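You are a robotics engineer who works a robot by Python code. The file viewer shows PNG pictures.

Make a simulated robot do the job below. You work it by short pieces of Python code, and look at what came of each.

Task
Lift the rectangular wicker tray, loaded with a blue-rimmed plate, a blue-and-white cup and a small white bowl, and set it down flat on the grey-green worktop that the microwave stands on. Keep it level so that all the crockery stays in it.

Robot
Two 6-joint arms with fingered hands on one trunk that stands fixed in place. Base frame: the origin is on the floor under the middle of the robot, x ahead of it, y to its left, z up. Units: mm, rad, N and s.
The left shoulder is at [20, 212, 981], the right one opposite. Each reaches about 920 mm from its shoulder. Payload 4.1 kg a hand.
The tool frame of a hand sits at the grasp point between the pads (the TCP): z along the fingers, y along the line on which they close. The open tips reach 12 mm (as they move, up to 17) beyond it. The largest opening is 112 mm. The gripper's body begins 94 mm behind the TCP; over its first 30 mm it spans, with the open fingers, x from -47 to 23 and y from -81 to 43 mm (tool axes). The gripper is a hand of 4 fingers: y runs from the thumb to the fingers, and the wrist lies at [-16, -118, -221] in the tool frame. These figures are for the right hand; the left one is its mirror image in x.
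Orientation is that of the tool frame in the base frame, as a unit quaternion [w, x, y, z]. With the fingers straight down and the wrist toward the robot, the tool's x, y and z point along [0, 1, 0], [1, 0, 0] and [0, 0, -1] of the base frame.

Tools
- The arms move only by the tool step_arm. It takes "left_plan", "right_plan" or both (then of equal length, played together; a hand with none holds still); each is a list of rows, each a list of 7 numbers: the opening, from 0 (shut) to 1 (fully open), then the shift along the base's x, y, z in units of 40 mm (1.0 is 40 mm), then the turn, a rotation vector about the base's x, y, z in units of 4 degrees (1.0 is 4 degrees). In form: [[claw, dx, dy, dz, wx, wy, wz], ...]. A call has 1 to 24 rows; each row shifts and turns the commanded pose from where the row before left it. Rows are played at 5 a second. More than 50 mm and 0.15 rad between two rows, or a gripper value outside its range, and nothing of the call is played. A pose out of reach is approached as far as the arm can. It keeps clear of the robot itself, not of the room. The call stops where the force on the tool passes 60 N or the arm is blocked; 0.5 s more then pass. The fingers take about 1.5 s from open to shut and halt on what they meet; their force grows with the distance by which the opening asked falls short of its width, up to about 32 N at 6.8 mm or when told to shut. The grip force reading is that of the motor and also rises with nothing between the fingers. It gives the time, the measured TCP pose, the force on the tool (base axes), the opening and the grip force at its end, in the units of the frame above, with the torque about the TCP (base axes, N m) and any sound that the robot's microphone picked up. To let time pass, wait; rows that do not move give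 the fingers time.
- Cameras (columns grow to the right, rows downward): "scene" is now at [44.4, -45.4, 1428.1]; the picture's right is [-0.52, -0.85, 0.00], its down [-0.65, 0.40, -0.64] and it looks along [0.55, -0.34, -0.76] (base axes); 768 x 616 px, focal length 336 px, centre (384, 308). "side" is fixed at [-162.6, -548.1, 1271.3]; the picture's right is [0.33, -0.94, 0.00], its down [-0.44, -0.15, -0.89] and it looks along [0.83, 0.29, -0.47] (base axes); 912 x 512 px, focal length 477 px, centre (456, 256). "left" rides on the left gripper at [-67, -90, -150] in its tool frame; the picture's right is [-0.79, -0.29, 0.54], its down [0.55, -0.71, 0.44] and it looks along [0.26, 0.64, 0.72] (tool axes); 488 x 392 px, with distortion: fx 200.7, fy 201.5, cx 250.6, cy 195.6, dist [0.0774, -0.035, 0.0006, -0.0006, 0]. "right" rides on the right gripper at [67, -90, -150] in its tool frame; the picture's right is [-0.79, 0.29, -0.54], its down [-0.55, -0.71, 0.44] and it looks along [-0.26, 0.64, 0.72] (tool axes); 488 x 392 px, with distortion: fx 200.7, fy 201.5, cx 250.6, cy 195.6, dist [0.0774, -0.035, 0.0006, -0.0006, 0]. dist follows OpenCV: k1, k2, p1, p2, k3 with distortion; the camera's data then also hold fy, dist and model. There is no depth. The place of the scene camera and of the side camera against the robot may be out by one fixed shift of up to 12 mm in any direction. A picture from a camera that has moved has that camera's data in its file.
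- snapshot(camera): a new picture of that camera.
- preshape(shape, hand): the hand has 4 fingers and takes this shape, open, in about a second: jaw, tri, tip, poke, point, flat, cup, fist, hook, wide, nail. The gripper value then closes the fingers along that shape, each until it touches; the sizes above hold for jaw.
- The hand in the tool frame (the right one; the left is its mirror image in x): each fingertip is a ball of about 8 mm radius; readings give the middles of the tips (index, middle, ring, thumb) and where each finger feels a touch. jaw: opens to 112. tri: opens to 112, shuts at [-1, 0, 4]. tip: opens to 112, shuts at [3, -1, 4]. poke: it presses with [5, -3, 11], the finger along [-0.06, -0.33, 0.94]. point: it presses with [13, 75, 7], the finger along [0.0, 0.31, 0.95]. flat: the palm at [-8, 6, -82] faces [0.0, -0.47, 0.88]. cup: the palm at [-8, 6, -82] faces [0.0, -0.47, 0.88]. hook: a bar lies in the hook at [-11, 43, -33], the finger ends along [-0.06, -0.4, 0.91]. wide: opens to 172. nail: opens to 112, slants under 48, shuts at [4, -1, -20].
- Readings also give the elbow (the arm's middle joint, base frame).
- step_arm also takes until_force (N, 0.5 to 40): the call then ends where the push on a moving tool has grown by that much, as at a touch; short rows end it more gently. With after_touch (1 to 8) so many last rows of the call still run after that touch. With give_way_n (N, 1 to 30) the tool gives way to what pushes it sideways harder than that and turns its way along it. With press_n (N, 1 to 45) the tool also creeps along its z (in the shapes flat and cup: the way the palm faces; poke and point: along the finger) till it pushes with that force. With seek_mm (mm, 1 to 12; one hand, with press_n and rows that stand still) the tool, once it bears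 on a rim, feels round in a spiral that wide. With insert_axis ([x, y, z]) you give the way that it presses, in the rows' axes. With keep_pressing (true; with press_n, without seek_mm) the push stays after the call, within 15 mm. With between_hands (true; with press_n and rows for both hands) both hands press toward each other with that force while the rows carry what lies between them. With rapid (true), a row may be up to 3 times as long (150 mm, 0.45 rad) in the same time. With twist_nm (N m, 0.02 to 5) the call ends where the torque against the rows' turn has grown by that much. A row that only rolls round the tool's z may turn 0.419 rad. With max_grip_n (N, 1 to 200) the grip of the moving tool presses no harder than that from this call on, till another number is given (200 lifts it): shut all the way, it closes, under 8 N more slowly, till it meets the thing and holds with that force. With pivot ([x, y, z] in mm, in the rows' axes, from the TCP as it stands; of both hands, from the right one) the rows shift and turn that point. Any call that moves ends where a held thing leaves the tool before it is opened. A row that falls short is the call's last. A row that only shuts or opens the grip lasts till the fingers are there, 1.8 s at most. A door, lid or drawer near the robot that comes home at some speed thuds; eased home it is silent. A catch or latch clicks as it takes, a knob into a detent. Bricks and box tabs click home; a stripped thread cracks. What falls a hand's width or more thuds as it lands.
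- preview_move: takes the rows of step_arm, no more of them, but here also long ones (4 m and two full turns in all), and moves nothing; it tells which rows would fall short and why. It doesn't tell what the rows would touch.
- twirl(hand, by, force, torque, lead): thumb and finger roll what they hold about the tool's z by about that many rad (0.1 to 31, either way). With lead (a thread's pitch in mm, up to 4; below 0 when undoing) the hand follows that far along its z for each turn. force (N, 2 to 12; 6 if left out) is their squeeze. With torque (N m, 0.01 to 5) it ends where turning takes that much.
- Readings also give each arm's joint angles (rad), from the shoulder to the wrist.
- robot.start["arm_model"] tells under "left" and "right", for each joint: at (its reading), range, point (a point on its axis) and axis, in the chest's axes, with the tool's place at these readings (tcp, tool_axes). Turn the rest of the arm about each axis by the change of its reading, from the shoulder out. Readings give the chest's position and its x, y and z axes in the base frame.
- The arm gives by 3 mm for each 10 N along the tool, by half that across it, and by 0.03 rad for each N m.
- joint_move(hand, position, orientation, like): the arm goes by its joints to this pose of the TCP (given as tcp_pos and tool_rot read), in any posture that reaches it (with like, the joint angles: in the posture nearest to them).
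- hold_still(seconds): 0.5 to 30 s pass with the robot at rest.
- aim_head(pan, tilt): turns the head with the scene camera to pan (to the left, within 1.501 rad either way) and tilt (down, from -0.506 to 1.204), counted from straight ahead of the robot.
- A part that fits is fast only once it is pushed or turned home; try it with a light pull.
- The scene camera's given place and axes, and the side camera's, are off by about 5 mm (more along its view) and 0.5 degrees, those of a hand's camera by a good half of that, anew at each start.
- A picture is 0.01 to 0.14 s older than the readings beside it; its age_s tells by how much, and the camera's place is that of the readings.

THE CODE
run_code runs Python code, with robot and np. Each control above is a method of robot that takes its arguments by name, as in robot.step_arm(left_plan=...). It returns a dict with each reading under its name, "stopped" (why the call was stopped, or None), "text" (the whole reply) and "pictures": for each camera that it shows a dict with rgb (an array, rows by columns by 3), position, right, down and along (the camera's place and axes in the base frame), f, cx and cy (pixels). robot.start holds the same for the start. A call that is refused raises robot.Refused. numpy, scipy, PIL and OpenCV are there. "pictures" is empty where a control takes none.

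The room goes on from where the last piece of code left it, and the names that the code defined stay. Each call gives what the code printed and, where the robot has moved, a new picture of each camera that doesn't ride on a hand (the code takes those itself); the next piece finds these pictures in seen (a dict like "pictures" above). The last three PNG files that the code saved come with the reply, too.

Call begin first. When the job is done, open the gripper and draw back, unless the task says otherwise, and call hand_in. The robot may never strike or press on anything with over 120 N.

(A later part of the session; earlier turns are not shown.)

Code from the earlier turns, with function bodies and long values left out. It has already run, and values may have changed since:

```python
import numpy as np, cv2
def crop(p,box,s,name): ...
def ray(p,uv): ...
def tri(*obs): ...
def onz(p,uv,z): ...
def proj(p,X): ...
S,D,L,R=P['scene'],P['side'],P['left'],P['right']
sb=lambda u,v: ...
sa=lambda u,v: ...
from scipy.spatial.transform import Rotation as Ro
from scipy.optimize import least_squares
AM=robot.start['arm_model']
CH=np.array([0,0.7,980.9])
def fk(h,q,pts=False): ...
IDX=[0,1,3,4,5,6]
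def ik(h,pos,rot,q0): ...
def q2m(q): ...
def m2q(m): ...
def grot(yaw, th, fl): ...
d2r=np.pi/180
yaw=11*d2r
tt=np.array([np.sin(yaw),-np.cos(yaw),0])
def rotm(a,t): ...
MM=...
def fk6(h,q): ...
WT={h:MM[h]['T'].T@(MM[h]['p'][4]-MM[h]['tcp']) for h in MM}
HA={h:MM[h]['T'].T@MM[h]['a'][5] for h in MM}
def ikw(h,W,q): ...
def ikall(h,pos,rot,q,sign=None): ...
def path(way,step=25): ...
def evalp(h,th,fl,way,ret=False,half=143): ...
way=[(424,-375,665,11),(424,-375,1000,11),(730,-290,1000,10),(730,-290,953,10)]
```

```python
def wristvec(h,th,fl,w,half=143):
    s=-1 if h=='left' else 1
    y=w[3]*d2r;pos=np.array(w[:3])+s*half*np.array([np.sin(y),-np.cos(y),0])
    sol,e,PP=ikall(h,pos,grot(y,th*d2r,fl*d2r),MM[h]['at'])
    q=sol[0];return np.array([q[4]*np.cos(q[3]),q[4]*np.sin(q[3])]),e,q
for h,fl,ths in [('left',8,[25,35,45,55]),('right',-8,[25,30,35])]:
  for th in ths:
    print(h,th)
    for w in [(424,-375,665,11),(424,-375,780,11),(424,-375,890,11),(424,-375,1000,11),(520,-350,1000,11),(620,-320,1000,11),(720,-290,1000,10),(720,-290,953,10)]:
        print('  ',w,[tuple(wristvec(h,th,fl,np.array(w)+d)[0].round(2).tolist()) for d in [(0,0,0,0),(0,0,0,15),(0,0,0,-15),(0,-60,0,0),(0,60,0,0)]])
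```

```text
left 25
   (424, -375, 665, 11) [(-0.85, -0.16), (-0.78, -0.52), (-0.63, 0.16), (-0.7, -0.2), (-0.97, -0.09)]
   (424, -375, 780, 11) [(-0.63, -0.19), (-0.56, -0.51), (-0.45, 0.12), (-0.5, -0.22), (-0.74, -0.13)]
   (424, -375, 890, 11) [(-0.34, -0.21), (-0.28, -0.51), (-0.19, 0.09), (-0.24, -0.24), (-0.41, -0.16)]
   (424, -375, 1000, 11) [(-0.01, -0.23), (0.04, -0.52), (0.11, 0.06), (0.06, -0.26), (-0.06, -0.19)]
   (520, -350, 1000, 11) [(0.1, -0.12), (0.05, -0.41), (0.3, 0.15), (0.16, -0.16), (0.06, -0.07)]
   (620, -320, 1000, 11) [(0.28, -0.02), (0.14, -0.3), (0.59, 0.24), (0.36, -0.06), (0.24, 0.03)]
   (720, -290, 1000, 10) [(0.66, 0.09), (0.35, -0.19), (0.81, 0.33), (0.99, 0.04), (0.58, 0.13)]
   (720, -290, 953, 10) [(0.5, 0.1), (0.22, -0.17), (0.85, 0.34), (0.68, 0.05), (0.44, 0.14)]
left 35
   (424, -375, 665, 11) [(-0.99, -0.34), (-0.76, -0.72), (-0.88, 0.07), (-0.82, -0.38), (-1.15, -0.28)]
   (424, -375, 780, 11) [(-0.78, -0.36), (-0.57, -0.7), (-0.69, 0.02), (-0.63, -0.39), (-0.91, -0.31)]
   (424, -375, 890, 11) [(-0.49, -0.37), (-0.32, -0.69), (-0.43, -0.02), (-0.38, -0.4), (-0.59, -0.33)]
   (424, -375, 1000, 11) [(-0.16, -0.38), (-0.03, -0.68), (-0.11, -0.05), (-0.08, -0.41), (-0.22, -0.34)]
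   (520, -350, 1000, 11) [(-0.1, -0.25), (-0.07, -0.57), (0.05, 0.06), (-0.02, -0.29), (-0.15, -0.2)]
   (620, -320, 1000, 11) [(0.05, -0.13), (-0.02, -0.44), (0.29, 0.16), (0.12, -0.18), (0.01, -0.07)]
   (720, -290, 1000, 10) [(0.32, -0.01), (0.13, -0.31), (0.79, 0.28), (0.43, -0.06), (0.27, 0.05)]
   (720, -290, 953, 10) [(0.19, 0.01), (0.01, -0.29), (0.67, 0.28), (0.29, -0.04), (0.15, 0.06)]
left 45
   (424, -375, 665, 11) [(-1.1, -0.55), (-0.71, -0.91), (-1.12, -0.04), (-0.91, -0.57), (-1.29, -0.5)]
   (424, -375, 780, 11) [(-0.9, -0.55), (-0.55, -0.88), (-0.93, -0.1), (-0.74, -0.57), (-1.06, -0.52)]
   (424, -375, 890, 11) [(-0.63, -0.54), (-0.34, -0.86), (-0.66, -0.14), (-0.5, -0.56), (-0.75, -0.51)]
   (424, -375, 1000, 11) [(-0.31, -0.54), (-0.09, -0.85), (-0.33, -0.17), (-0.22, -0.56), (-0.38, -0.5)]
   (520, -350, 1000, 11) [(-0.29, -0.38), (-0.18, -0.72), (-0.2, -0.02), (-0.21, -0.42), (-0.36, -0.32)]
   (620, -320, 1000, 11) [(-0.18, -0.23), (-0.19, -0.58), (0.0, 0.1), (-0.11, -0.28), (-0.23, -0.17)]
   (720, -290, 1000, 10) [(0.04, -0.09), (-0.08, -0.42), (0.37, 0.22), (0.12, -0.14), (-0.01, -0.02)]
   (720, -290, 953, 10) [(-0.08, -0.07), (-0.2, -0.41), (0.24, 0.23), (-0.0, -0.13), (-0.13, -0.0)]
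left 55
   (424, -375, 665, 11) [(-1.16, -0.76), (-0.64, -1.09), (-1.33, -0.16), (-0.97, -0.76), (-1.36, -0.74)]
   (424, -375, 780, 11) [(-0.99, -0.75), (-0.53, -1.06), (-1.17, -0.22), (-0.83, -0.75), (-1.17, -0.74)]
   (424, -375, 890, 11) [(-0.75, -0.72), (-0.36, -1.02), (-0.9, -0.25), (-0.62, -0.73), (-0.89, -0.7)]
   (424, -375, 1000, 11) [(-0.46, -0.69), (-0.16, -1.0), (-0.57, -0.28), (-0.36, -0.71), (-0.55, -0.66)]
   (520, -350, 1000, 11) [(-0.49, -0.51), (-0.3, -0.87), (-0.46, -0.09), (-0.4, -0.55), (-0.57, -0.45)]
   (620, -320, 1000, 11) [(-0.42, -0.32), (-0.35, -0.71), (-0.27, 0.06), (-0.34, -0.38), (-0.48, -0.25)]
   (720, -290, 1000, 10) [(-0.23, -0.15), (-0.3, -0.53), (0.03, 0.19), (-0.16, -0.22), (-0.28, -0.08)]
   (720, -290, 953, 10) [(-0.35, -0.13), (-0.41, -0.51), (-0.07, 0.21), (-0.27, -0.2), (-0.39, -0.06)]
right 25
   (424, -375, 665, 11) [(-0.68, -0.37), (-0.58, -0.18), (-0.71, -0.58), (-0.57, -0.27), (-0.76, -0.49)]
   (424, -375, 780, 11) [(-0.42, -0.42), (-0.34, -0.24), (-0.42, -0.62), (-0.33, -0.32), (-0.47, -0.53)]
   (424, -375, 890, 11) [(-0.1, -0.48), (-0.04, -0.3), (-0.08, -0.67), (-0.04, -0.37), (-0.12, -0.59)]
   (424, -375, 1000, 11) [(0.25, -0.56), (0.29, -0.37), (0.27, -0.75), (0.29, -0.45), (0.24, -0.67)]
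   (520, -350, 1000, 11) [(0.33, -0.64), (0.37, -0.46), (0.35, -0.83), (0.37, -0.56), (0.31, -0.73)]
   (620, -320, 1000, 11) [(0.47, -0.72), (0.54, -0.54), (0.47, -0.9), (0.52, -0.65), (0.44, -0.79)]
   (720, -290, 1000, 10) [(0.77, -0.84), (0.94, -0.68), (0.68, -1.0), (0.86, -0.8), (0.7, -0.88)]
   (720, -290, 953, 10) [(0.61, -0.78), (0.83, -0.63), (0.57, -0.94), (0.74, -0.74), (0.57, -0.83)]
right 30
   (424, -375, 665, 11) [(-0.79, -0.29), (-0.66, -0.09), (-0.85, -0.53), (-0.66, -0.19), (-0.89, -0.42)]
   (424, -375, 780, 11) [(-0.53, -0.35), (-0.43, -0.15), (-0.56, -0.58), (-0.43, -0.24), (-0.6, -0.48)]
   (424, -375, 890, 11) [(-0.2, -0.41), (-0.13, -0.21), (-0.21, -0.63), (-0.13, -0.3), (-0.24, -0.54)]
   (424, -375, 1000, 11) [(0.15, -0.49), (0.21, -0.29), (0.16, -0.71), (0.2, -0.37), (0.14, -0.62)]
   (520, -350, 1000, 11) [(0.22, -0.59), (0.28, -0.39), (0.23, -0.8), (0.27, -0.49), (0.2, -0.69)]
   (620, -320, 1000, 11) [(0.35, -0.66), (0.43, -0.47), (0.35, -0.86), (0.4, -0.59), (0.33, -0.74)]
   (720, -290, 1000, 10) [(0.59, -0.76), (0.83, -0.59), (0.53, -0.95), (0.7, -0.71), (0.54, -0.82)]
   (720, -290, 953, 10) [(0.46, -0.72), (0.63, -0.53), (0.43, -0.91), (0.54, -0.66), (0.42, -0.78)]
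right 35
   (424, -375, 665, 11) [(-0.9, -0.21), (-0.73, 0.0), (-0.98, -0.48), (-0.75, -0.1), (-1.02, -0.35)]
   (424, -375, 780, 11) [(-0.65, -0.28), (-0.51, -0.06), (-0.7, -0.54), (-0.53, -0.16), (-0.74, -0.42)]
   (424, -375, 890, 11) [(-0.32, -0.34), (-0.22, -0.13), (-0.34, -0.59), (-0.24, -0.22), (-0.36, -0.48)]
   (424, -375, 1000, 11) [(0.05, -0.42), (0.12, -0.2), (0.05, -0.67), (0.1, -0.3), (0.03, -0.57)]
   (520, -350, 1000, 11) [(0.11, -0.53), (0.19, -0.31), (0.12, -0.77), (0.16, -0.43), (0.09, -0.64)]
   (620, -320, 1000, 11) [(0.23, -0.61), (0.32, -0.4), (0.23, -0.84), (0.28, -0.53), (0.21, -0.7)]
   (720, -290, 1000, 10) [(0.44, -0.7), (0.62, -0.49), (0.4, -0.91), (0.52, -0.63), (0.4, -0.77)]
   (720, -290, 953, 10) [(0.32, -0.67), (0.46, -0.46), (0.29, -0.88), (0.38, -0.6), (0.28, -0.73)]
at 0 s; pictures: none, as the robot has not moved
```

```python
def rep(h,th,fl,way):
    Q,res=evalp(h,th,fl,way,True);d=evalp(h,th,fl,way)
    print(h,th,fl,'err',d['err'],'sing',d['sing'],'elb',d['elb'],'marg',[float(x) for x in d['marg']],'| A',res[0][1][0],res[0][1][-1],'| B',res[1][1][0],res[1][1][-1])
for yw in [11,18,24]:
    way=[(424,-375,665,11),(424,-375,780,11),(424,-375,1000,yw),(730,-300,1000,yw),(730,-300,955,yw)]
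    print('yaw',yw)
    for th,fl in [(35,0),(40,0),(40,5),(45,0),(45,5),(50,0)]: rep('left',th,fl,way)
    for th,fl in [(28,-8),(32,-8),(32,0),(36,-4)]: rep('right',th,fl,way)
```

```text
yaw 11
left 35 0 err 0.1 sing 0.22 elb 0.69 marg [-0.01, -1.07] | A [-1.02  1.34  2.03 -2.66  0.86  2.02] [-0.62  1.14  0.84 -0.25  0.53 -0.9 ] | B [-1.02  1.34  2.03  0.48 -0.86 -1.12] [-0.62  1.14  0.84  2.89 -0.53 -4.05]
left 40 0 err 0.1 sing 0.19 elb 0.97 marg [0.03, -0.93] | A [-1.05  1.37  2.04 -2.61  0.96  1.98] [-0.63  1.08  1.04 -0.5   0.34 -0.71] | B [-1.05  1.37  2.04  0.53 -0.96 -1.16] [-0.63  1.08  1.04  2.64 -0.34 -3.85]
left 40 5 err 0.2 sing 0.07 elb 1.09 marg [-0.07, -0.91] | A [-1.03  1.39  2.08 -2.7   1.07  2.08] [-0.61  1.05  1.13 -0.49  0.21 -0.67] | B [-1.03  1.39  2.08  0.44 -1.07 -1.06] [-0.61  1.05  1.13  2.65 -0.21 -3.81]
left 45 0 err 0.1 sing 0.17 elb 1.22 marg [0.07, -0.54] | A [-1.09  1.4   2.05 -2.57  1.05  1.95] [-0.6   1.03  1.28 -1.3   0.17  0.04] | B [-1.09  1.4   2.05  0.57 -1.05 -1.19] [-0.6   1.03  1.28  1.84 -0.17 -3.1 ]
left 45 5 err 0.0 sing 0.05 elb 1.31 marg [-0.02, -0.12] | A [-1.07  1.42  2.08 -2.64  1.16  2.04] [-0.48  1.    1.38 -2.81  0.09  1.51] | B [-1.07  1.42  2.08  0.5  -1.16 -1.1 ] [-0.48  1.    1.38  0.33 -0.09 -1.63]
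left 50 0 err 0.0 sing 0.14 elb 1.32 marg [0.11, 0.15] | A [-1.12  1.44  2.05 -2.52  1.14  1.91] [-0.51  1.01  1.38 -2.37  0.16  0.99] | B [-1.12  1.44  2.05  0.62 -1.14 -1.23] [-0.51  1.01  1.38  0.77 -0.16 -2.15]
right 28 -8 err 0.1 sing 0.29 elb 0.65 marg [-1.6, 0.32] | A [ 0.59  0.76  2.24 -2.73  0.81 -2.69] [ 0.09  0.91  0.87 -0.92  0.89 -4.45] | B [ 0.59  0.76  2.24  0.41 -0.81  0.45] [ 0.09  0.91  0.87  2.22 -0.89 -1.31]
right 32 -8 err 0.1 sing 0.22 elb 0.9 marg [-1.43, 0.3] | A [ 0.62  0.78  2.27 -2.84  0.87 -2.58] [ 0.1   0.85  1.04 -1.03  0.76 -4.29] | B [ 0.62  0.78  2.27  0.3  -0.87  0.56] [ 0.1   0.85  1.04  2.12 -0.76 -1.14]
right 32 0 err 0.0 sing 0.36 elb 1.11 marg [-1.18, 0.24] | A [ 0.59  0.83  2.32 -2.8   1.09 -2.62] [ 0.1   0.82  1.21 -1.34  0.74 -4.02] | B [ 0.59  0.83  2.32  0.34 -1.09  0.52] [ 0.1   0.82  1.21  1.8  -0.74 -0.88]
right 36 -4 err 0.0 sing 0.22 elb 1.16 marg [-1.13, 0.26] | A [ 0.63  0.82  2.31 -2.91  1.05 -2.52] [ 0.12  0.79  1.26 -1.33  0.65 -3.96] | B [ 0.63  0.82  2.31  0.23 -1.05  0.62] [ 0.12  0.79  1.26  1.81 -0.65 -0.82]
yaw 18
left 35 0 err 0.1 sing 0.32 elb 0.97 marg [-0.01, -0.67] | A [-1.02  1.34  2.03 -2.66  0.86  2.02] [-0.66  1.08  1.06 -0.65  0.41 -0.41] | B [-1.02  1.34  2.03  0.48 -0.86 -1.12] [-0.66  1.08  1.06  2.5  -0.41 -3.56]
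left 40 0 err 0.0 sing 0.29 elb 1.17 marg [0.03, -0.37] | A [-1.05  1.37  2.04 -2.61  0.96  1.98] [-0.65  1.03  1.25 -1.16  0.29  0.05] | B [-1.05  1.37  2.04  0.53 -0.96 -1.16] [-0.65  1.03  1.25  1.98 -0.29 -3.09]
left 40 5 err 0.1 sing 0.18 elb 1.31 marg [-0.07, -0.0] | A [-1.03  1.39  2.08 -2.7   1.07  2.08] [-0.58  0.99  1.4  -1.87  0.18  0.76] | B [-1.03  1.39  2.08  0.44 -1.07 -1.06] [-0.58  0.99  1.4   1.27 -0.18 -2.38]
left 45 0 err 0.1 sing 0.27 elb 1.31 marg [0.07, 0.05] | A [-1.09  1.4   2.05 -2.57  1.05  1.95] [-0.6   1.01  1.39 -1.8   0.27  0.61] | B [-1.09  1.4   2.05  0.57 -1.05 -1.19] [-0.6   1.01  1.39  1.34 -0.27 -2.53]
left 45 5 err 0.0 sing 0.2 elb 1.37 marg [-0.02, 0.39] | A [-1.07  1.42  2.08 -2.64  1.16  2.04] [-0.53  0.99  1.43 -2.33  0.23  1.13] | B [-1.07  1.42  2.08  0.5  -1.16 -1.1 ] [-0.53  0.99  1.43  0.82 -0.23 -2.02]
left 50 0 err 0.0 sing 0.29 elb 1.37 marg [0.11, 0.41] | A [-1.12  1.44  2.05 -2.52  1.14  1.91] [-0.57  1.    1.44 -2.17  0.32  0.9 ] | B [-1.12  1.44  2.05  0.62 -1.14 -1.23] [-0.57  1.    1.44  0.97 -0.32 -2.24]
right 28 -8 err 8.2 sing 0.22 elb 0.37 marg [-1.86, 0.32] | A [ 0.59  0.76  2.24 -2.73  0.81 -2.69] [ 0.09  1.01  0.61 -0.77  0.93 -4.74] | B [ 0.59  0.76  2.24  0.41 -0.81  0.45] [ 0.09  1.01  0.61  2.38 -0.93 -1.6 ]
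right 32 -8 err 0.1 sing 0.13 elb 0.67 marg [-1.71, 0.3] | A [ 0.62  0.78  2.27 -2.84  0.87 -2.58] [ 0.11  0.92  0.86 -0.86  0.76 -4.56] | B [ 0.62  0.78  2.27  0.3  -0.87  0.56] [ 0.11  0.92  0.86  2.28 -0.76 -1.42]
right 32 0 err 0.1 sing 0.23 elb 1.0 marg [-1.4, 0.25] | A [ 0.59  0.83  2.32 -2.8   1.09 -2.62] [ 0.11  0.85  1.11 -1.25  0.66 -4.23] | B [ 0.59  0.83  2.32  0.34 -1.09  0.52] [ 0.11  0.85  1.11  1.9  -0.66 -1.08]
right 36 -4 err 0.1 sing 0.07 elb 1.03 marg [-1.38, 0.26] | A [ 0.63  0.82  2.31 -2.91  1.05 -2.52] [ 0.13  0.83  1.14 -1.19  0.58 -4.21] | B [ 0.63  0.82  2.31  0.23 -1.05  0.62] [ 0.13  0.83  1.14  1.95 -0.58 -1.07]
yaw 24
left 35 0 err 0.0 sing 0.4 elb 1.09 marg [-0.01, -0.31] | A [-1.02  1.34  2.03 -2.66  0.86  2.02] [-0.69  1.05  1.19 -0.99  0.4   0.03] | B [-1.02  1.34  2.03  0.48 -0.86 -1.12] [-0.69  1.05  1.19  2.15 -0.4  -3.12]
left 40 0 err 0.0 sing 0.37 elb 1.24 marg [0.03, -0.03] | A [-1.05  1.37  2.04 -2.61  0.96  1.98] [-0.67  1.02  1.33 -1.43  0.37  0.41] | B [-1.05  1.37  2.04  0.53 -0.96 -1.16] [-0.67  1.02  1.33  1.71 -0.37 -2.73]
left 40 5 err 0.1 sing 0.3 elb 1.36 marg [-0.07, 0.35] | A [-1.03  1.39  2.08 -2.7   1.07  2.08] [-0.61  0.99  1.44 -1.91  0.3   0.89] | B [-1.03  1.39  2.08  0.44 -1.07 -1.06] [-0.61  0.99  1.44  1.23 -0.3  -2.25]
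left 45 0 err 0.1 sing 0.39 elb 1.33 marg [0.07, 0.26] | A [-1.09  1.4   2.05 -2.57  1.05  1.95] [-0.65  1.01  1.41 -1.79  0.39  0.7 ] | B [-1.09  1.4   2.05  0.57 -1.05 -1.19] [-0.65  1.01  1.41  1.35 -0.39 -2.44]
left 45 5 err 0.0 sing 0.34 elb 1.41 marg [-0.02, 0.39] | A [-1.07  1.42  2.08 -2.64  1.16  2.04] [-0.59  0.99  1.47 -2.16  0.37  1.07] | B [-1.07  1.42  2.08  0.5  -1.16 -1.1 ] [-0.59  0.99  1.47  0.98 -0.37 -2.07]
left 50 0 err 0.0 sing 0.43 elb 1.39 marg [0.11, 0.41] | A [-1.12  1.44  2.05 -2.52  1.14  1.91] [-0.63  1.01  1.46 -2.03  0.45  0.88] | B [-1.12  1.44  2.05  0.62 -1.14 -1.23] [-0.63  1.01  1.46  1.11 -0.45 -2.27]
right 28 -8 err 89.3 sing 0.16 elb 0.38 marg [-2.0, 0.32] | A [ 0.59  0.76  2.24 -2.73  0.81 -2.69] [ 0.1   1.02  0.61 -0.69  0.89 -4.88] | B [ 0.59  0.76  2.24  0.41 -0.81  0.45] [ 0.1   1.02  0.61  2.45 -0.89 -1.73]
right 32 -8 err 9.5 sing 0.05 elb 0.1 marg [-2.05, 0.06] | A [ 0.62  0.78  2.27 -2.84  0.87 -2.58] [ 0.11  1.24  0.1  -0.55  1.06 -5.06] | B [ 0.62  0.78  2.27  0.3  -0.87  0.56] [ 0.11  1.24  0.1   2.59 -1.06 -1.91]
right 32 0 err 0.2 sing 0.1 elb 0.87 marg [-1.63, 0.25] | A [ 0.59  0.83  2.32 -2.8   1.09 -2.62] [ 0.11  0.9   1.   -1.1   0.61 -4.46] | B [ 0.59  0.83  2.32  0.34 -1.09  0.52] [ 0.11  0.9   1.    2.04 -0.61 -1.32]
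right 36 -4 err 0.2 sing 0.06 elb 0.87 marg [-5.47, -2.86] | A [ 0.63  0.82  2.31 -2.91  1.05 -2.52] [ 0.13  0.88  1.   -7.27  0.56  1.79] | B [ 0.63  0.82  2.31  0.23 -1.05  0.62] [ 0.13  0.88  1.   -4.13 -0.56  4.93]
at 0 s; pictures: none, as the robot has not moved
```

```python
def jac(h,q):
    p,r,PP,AA=fk6(h,q);return p,r,np.vstack([np.cross(AA,p-PP).T,250*AA.T]),PP
def rv(M):
    v=np.array([M[2,1]-M[1,2],M[0,2]-M[2,0],M[1,0]-M[0,1]])/2;s=np.linalg.norm(v);c=(np.trace(M)-1)/2
    return v if s<1e-9 else v/s*np.arctan2(s,c)
def ik6(h,pos,rot,q,n=25):
    q=np.array(q,float)
    for it in range(n):
        p,r,J,PP=jac(h,q);e=np.r_[pos-p,250*rv(rot@r.T)]
        if np.linalg.norm(e)<.1:break
        d=np.linalg.solve(J.T@J+4*np.eye(6),J.T@e);m=abs(d).max();q+=d*min(1,.35/m)
    return q,np.linalg.norm(e),np.linalg.svd(J,compute_uv=False)[-1],PP
rng=np.random.default_rng(0)
def allsol(h,pos,rot,N=40):
    out=[];rg=MM[h]['rg']
    for k in range(N):
        q,e,s,_=ik6(h,pos,rot,rng.uniform(rg[:,0],rg[:,1]),50)
        q=(q+np.pi)%(2*np.pi)-np.pi
        if e<.5 and (q>rg[:,0]).all() and (q<rg[:,1]).all() and all(abs(q-o).max()>.05 for o in out): out.append(q)
    return out
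def pose(h,th,fl,w,half=143):
    s=-1 if h=='left' else 1;y=w[3]*d2r
    return np.array(w[:3])+s*half*np.array([np.sin(y),-np.cos(y),0]),grot(y,th*d2r,fl*d2r)
def track(h,th,fl,way,q):
    Q=[];SS=[];E=[]
    for w in path(way):
        q,e,s,_=ik6(h,*pose(h,th,fl,w),q);Q.append(q);SS.append(s);E.append(e)
    Q=np.array(Q);rg=MM[h]['rg']
    return Q,np.array(SS),max(E),min((Q-rg[:,0]).min(),(rg[:,1]-Q).min()),abs(np.diff(Q,axis=0)).max()
def rep(h,th,fl,way):
    for q in allsol(h,*pose(h,th,fl,way[0]),N=20):
        Q,SS,e,m,j=track(h,th,fl,way,q)
        if e<1 and m>0: print(h,th,fl,'smin %.0f marg %.2f jump %.2f'%(SS.min(),m,j),Q[0],Q[-1])
for yw in [11,20]:
    way=[(424,-375,665,11),(424,-375,780,11),(424,-375,1000,yw),(730,-300,1000,yw),(730,-300,955,yw)]
    print('yaw',yw)
    for th in [25,30,35,40,45,50]:
        for fl in [0,8]: rep('left',th,fl,way)
    for th in [25,30,35,40,45]:
        for fl in [0,-8]: rep('right',th,fl,way)
```

```text
yaw 11
left 40 0 smin 14 marg 0.01 jump 0.32 [-0.74  1.38  1.99 -2.85  0.95  1.88] [-0.62  1.08  1.07 -0.52  0.32 -0.69]
left 45 0 smin 9 marg 0.04 jump 0.49 [-0.77  1.41  2.01 -2.82  1.06  1.83] [-0.55  1.02  1.32 -1.56  0.13  0.26]
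left 50 0 smin 13 marg 0.08 jump 0.32 [-0.79  1.45  2.01 -2.78  1.16  1.8 ] [-0.49  1.02  1.34 -2.3   0.13  0.9 ]
right 30 0 smin 34 marg 0.44 jump 0.22 [ 0.56  0.84  2.08  0.46 -0.88  0.38] [ 0.19  0.9   0.65  2.24 -0.9  -1.56]
right 30 -8 smin 10 marg 0.16 jump 0.40 [ 0.59  0.8   2.02  0.46 -0.65  0.38] [ 0.24  0.95  0.51  2.47 -0.98 -1.71]
right 35 0 smin 29 marg 0.38 jump 0.25 [ 0.59  0.87  2.13  0.33 -0.97  0.52] [ 0.2   0.84  0.8   2.17 -0.76 -1.41]
right 35 -8 smin 18 marg 0.31 jump 0.36 [ 0.62  0.81  2.08  0.3  -0.76  0.57] [ 0.25  0.87  0.71  2.42 -0.81 -1.58]
right 40 0 smin 23 marg 0.31 jump 0.31 [ 0.62  0.89  2.16  0.22 -1.07  0.63] [ 0.21  0.8   0.91  2.08 -0.65 -1.25]
right 40 -8 smin 11 marg 0.18 jump 0.52 [ 0.65  0.84  2.13  0.17 -0.87  0.7 ] [ 0.26  0.82  0.84  2.36 -0.67 -1.45]
right 45 0 smin 20 marg 0.26 jump 0.33 [ 0.65  0.93  2.19  0.11 -1.17  0.72] [ 0.21  0.78  1.    1.95 -0.56 -1.06]
yaw 20
left 40 0 smin 18 marg 0.01 jump 0.23 [-0.74  1.38  1.99 -2.85  0.95  1.88] [-0.63  1.02  1.31 -1.36  0.29  0.26]
left 45 0 smin 22 marg 0.04 jump 0.20 [-0.77  1.41  2.01 -2.82  1.06  1.84] [-0.59  1.01  1.39 -1.82  0.3   0.64]
left 50 0 smin 29 marg 0.08 jump 0.16 [-0.79  1.45  2.01 -2.78  1.16  1.8 ] [-0.58  1.01  1.43 -2.11  0.35  0.87]
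right 30 0 smin 21 marg 0.28 jump 0.32 [ 0.56  0.84  2.08  0.46 -0.88  0.38] [ 0.23  0.96  0.53  2.42 -0.84 -1.83]
right 35 0 smin 16 marg 0.38 jump 0.44 [ 0.59  0.87  2.13  0.33 -0.97  0.52] [ 0.25  0.89  0.7   2.38 -0.68 -1.71]
at 0 s; pictures: none, as the robot has not moved
```

```python
import time
def rep2(h,th,fl,way,thr=0):
    for q in allsol(h,*pose(h,th,fl,way[0]),N=16):
        Q,SS,e,m,j=track(h,th,fl,way,q)
        if e<1 and m>thr: print(h,th,fl,'e %.0f smin %.0f at %d/%d marg %.2f jump %.2f'%(e,SS.min(),SS.argmin(),len(SS),m,j),Q[0],Q[-1])
t0=time.time()
way=[(424,-375,665,11),(424,-375,780,11),(424,-375,1000,15),(730,-300,1000,15),(730,-300,955,15)]
for th in [20,25,30,35,40,45,50,55]:
    for fl in [-15,-8,0,8]: rep2('left',th,fl,way,-.6)
print(time.time()-t0)
```

```text
left 40 -8 e 0 smin 30 at 27/30 marg 0.19 jump 0.22 [-0.8   1.36  1.95 -2.67  0.81  1.71] [-0.68  1.13  0.97 -0.68  0.52 -0.53]
left 40 0 e 0 smin 14 at 29/30 marg 0.01 jump 0.28 [-0.74  1.38  1.99 -2.85  0.95  1.88] [-0.62  1.04  1.22 -0.97  0.26 -0.19]
left 45 -15 e 0 smin 27 at 27/30 marg 0.39 jump 0.22 [-0.87  1.38  1.92 -2.48  0.82  1.52] [-0.7   1.16  0.96 -0.83  0.59 -0.5 ]
left 45 -8 e 0 smin 22 at 29/30 marg 0.21 jump 0.19 [-0.82  1.39  1.97 -2.65  0.92  1.68] [-0.66  1.08  1.18 -1.07  0.38 -0.2 ]
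left 45 0 e 0 smin 15 at 28/30 marg 0.04 jump 0.31 [-0.77  1.41  2.01 -2.82  1.06  1.83] [-0.56  1.01  1.36 -1.77  0.19  0.52]
left 50 -15 e 0 smin 28 at 29/30 marg 0.37 jump 0.17 [-0.89  1.41  1.93 -2.49  0.92  1.51] [-0.68  1.11  1.15 -1.16  0.48 -0.22]
left 50 -8 e 0 smin 23 at 28/30 marg 0.22 jump 0.20 [-0.84  1.42  1.98 -2.64  1.02  1.66] [-0.62  1.05  1.32 -1.57  0.33  0.22]
left 50 0 e 0 smin 21 at 27/30 marg 0.08 jump 0.22 [-0.79  1.45  2.01 -2.78  1.16  1.8 ] [-0.53  1.01  1.39 -2.21  0.23  0.88]
left 55 -15 e 0 smin 29 at 28/30 marg 0.36 jump 0.16 [-0.91  1.44  1.94 -2.5   1.02  1.49] [-0.65  1.08  1.29 -1.54  0.43  0.09]
left 55 -8 e 0 smin 27 at 27/30 marg 0.23 jump 0.17 [-0.86  1.46  1.98 -2.63  1.13  1.63] [-0.59  1.03  1.39 -1.96  0.34  0.54]
left 55 0 e 0 smin 30 at 27/30 marg 0.11 jump 0.15 [-0.82  1.49  2.01 -2.76  1.26  1.76] [-0.52  1.01  1.42 -2.46  0.3   1.07]
left 55 8 e 0 smin 14 at 29/30 marg -0.32 jump 0.30 [-1.12  1.54  1.82  0.61 -1.19 -1.25] [-0.58  1.02  1.11  1.47 -0.18 -2.78]
10.05340313911438
at 0 s; pictures: none, as the robot has not moved
```

```python
ST={'r':robot.start}
def cur(h):
    r=ST['r'];return np.array(r[h+'_tcp_pos'],float),q2m(r[h+'_tool_rot'])
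def curq(h): return np.array(ST['r'][h+'_joint angles'])[IDX]
def show(r=None):
    r=r or ST['r']
    print('t',r['t'],'stopped',r['stopped'])
    for h in ['left','right']:
        print(' ',h,r[h+'_tcp_pos'],r[h+'_tool_rot'],'F',r[h+'_contact_force'],'T',r[h+'_torque'],'w',r[h+'_width'],'gf',r[h+'_finger_force'],'q',r[h+'_joint angles'])
def rows_to(p0,R0,p1,R1,g,n):
    d=(np.array(p1)-p0)/40/n;w=Ro.from_matrix(R1@R0.T).as_rotvec()/d2r/4/n
    return [[float(g)]+d.tolist()+w.tolist() for _ in range(n)]
def plan(tg,g,mm=25,deg=4,n=None):
    N=1
    for h,(p,Rr) in tg.items():
        p0,R0=cur(h);N=max(N,int(np.ceil(np.linalg.norm(p-p0)/mm)),int(np.ceil(Ro.from_matrix(Rr@R0.T).magnitude()/d2r/deg)))
    N=n or N
    return {h+'_plan':rows_to(*cur(h),p,Rr,g[h] if isinstance(g,dict) else g,N) for h,(p,Rr) in tg.items()}
def run(pl,**k):
    n=len(next(iter(pl.values())))
    for i in range(0,n,24):
        r=robot.step_arm(**{a:b[i:i+24] for a,b in pl.items()},**k);ST['r']=r
        if r['stopped']: break
    show();return r
w0=(424,-375,1050,11)
tl=pose('left',40,0,w0);tr=pose('right',32,-4,w0)
print(allsol('left',*tl));print(allsol('right',*tr))
pl=plan({'left':tl},1,deg=5);print(len(pl['left_plan']));print(robot.preview_move(**pl)['text'])
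pl=plan({'right':tr},1,deg=5);print(len(pl['right_plan']));print(robot.preview_move(**pl)['text'])
```

```text
[array([-1.07,  0.59,  1.95, -1.6 ,  0.44,  0.78])]
[array([ 0.57, -0.02,  1.78,  2.46, -0.48, -1.78]), array([ 0.38, -0.05,  2.15, -1.4 ,  0.46,  2.23])]
13
every row is in reach
left fingertips at the last pose, as now bent (base frame): [[402.0, -297.0, 1040.0], [419.0, -295.0, 1055.0], [434.0, -292.0, 1073.0], [385.0, -171.0, 1049.0]]
13
every row is in reach
right fingertips at the last pose, as now bent (base frame): [[475.0, -575.0, 1049.0], [456.0, -579.0, 1036.0], [435.0, -583.0, 1028.0], [440.0, -453.0, 1053.0]]
at 0 s; pictures: scene, side
```

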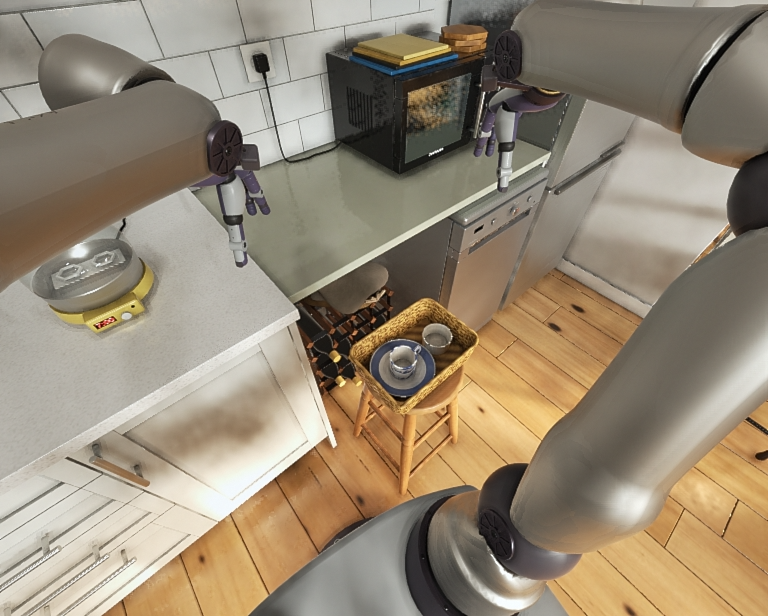

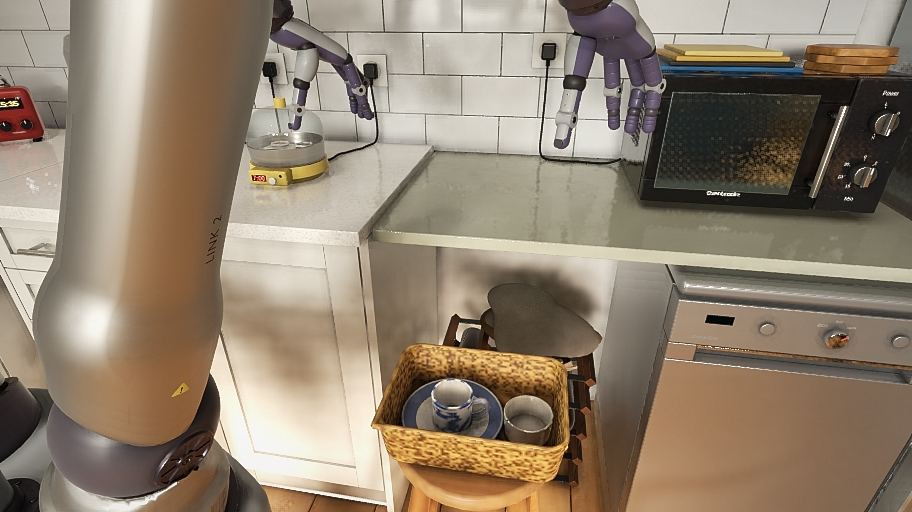

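```python
def snap(c): return robot.snapshot(camera=c)['pictures'][c]
def big(p,name,s=3,box=None):
    crop(p,box or (0,0,p['rgb'].shape[1],p['rgb'].shape[0]),s,name)
p0,R0=cur('right')
Rn=Ro.from_rotvec([0,15*d2r,0]).as_matrix()@R0
pl=plan({'right':(np.array([380,-440,900.]),Rn)},1)
print(robot.preview_move(**pl)['text'])
run(pl)
R1=snap('right');big(R1,'a.png');print(R1['position'],R1['along'])
```

```text
every row is in reach
right fingertips at the last pose, as now bent (base frame): [[438.0, -460.0, 881.0], [428.0, -481.0, 884.0], [419.0, -501.0, 890.0], [325.0, -410.0, 913.0]]
t 2.5 stopped None
  left [523.8, -82.2, 1106.4] [0.0, 0.859, 0.512, 0.0] F [0.2, -0.6, -0.8] T [0.0, 0.0, -0.03] w 111.7 gf 0.0 q [-0.782, 0.581, 0.0, 1.37, -0.525, 0.848, 0.468]
  right [379.9, -441.7, 899.9] [-0.068, 0.852, 0.507, -0.111] F [-0.2, -0.6, -0.7] T [0.01, -0.01, 0.0] w 111.7 gf 0.1 q [0.316, 0.105, 0.0, 2.325, -1.276, 0.497, 1.185]
[ 372.5 -339.1 1058.4] [ 0.24 -0.53 -0.81]
at 2 s; pictures: scene, side, a.png
```

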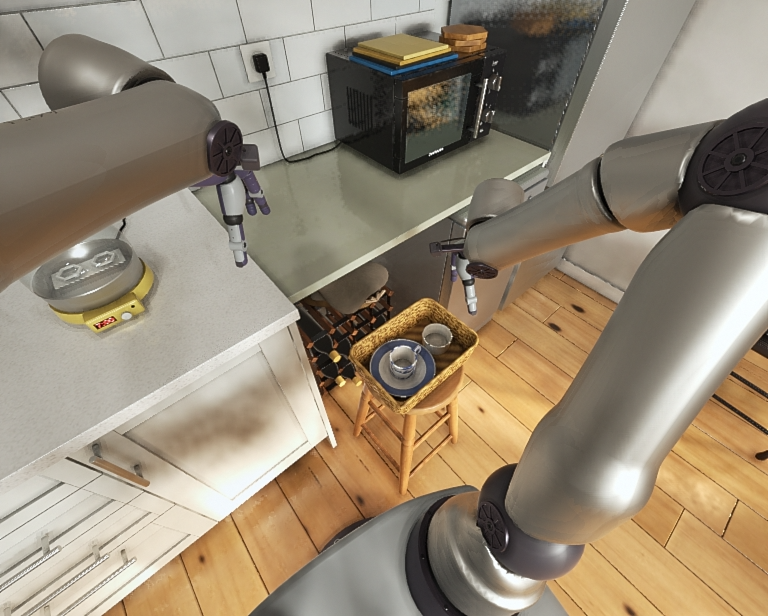

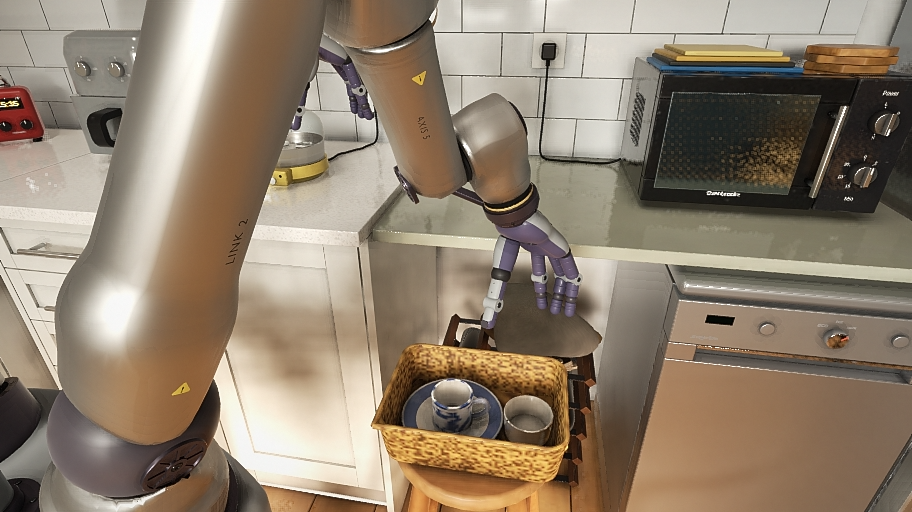

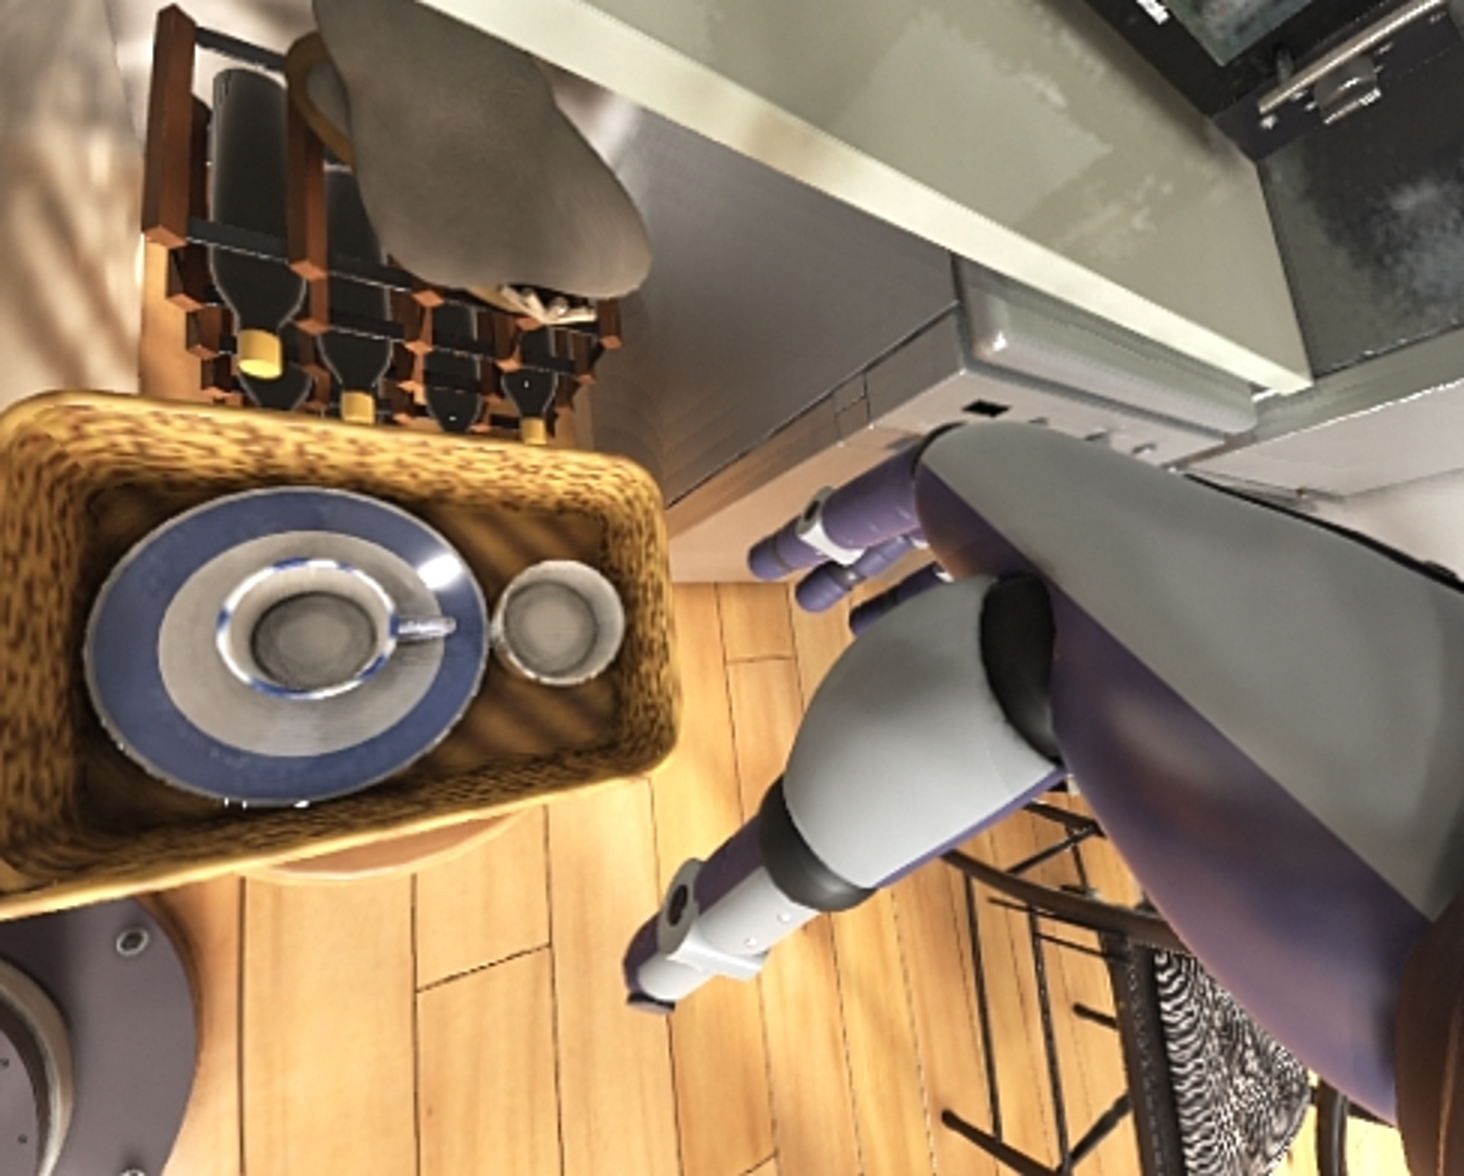

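```python
pl=plan({'right':(np.array([400,-335,870.]),Rn)},1)
print(robot.preview_move(**pl)['text']);run(pl)
R2=snap('right');big(R2,'a.png')
Rn2=Ro.from_rotvec([20*d2r,0,0]).as_matrix()@Rn
pl=plan({'right':(np.array([420,-560,850.]),Rn2)},1)
pv=robot.preview_move(**pl)['text'];print(pv)
if 'every row' in pv:
    run(pl)
    R3=snap('right');big(R3,'b.png');print(R3['position'])
```

```text
every row is in reach
right fingertips at the last pose, as now bent (base frame): [[458.0, -353.0, 851.0], [448.0, -374.0, 854.0], [439.0, -394.0, 860.0], [345.0, -304.0, 883.0]]
t 4.0 stopped None
  left [523.8, -82.2, 1106.3] [0.0, 0.859, 0.512, 0.0] F [-0.1, -0.2, 0.0] T [-0.02, 0.02, 0.02] w 111.7 gf 0.1 q [-0.782, 0.581, 0.0, 1.368, -0.525, 0.85, 0.469]
  right [400.7, -333.2, 869.9] [-0.066, 0.85, 0.51, -0.113] F [-0.9, -0.2, 0.3] T [0.03, -0.01, 0.0] w 111.7 gf 0.0 q [0.077, 0.211, 0.0, 2.454, -1.51, 0.592, 1.677]
every row is in reach
right fingertips at the last pose, as now bent (base frame): [[477.0, -573.0, 825.0], [467.0, -593.0, 821.0], [458.0, -614.0, 820.0], [364.0, -537.0, 873.0]]
t 6.4 stopped None
  left [523.8, -82.1, 1106.4] [0.0, 0.859, 0.512, 0.0] F [1.2, 0.5, 0.1] T [-0.02, -0.02, 0.01] w 111.7 gf 0.0 q [-0.782, 0.581, 0.0, 1.37, -0.525, 0.848, 0.469]
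  right [418.9, -560.5, 850.4] [-0.214, 0.828, 0.519, -0.02] F [0.4, -0.2, -0.2] T [0.0, -0.01, 0.0] w 111.7 gf 0.1 q [0.628, 0.471, 0.0, 1.513, -0.077, 0.728, -0.127]
[ 411.5 -520.2 1033.7]
at 6 s; pictures: scene, side, a.png, b.png
```

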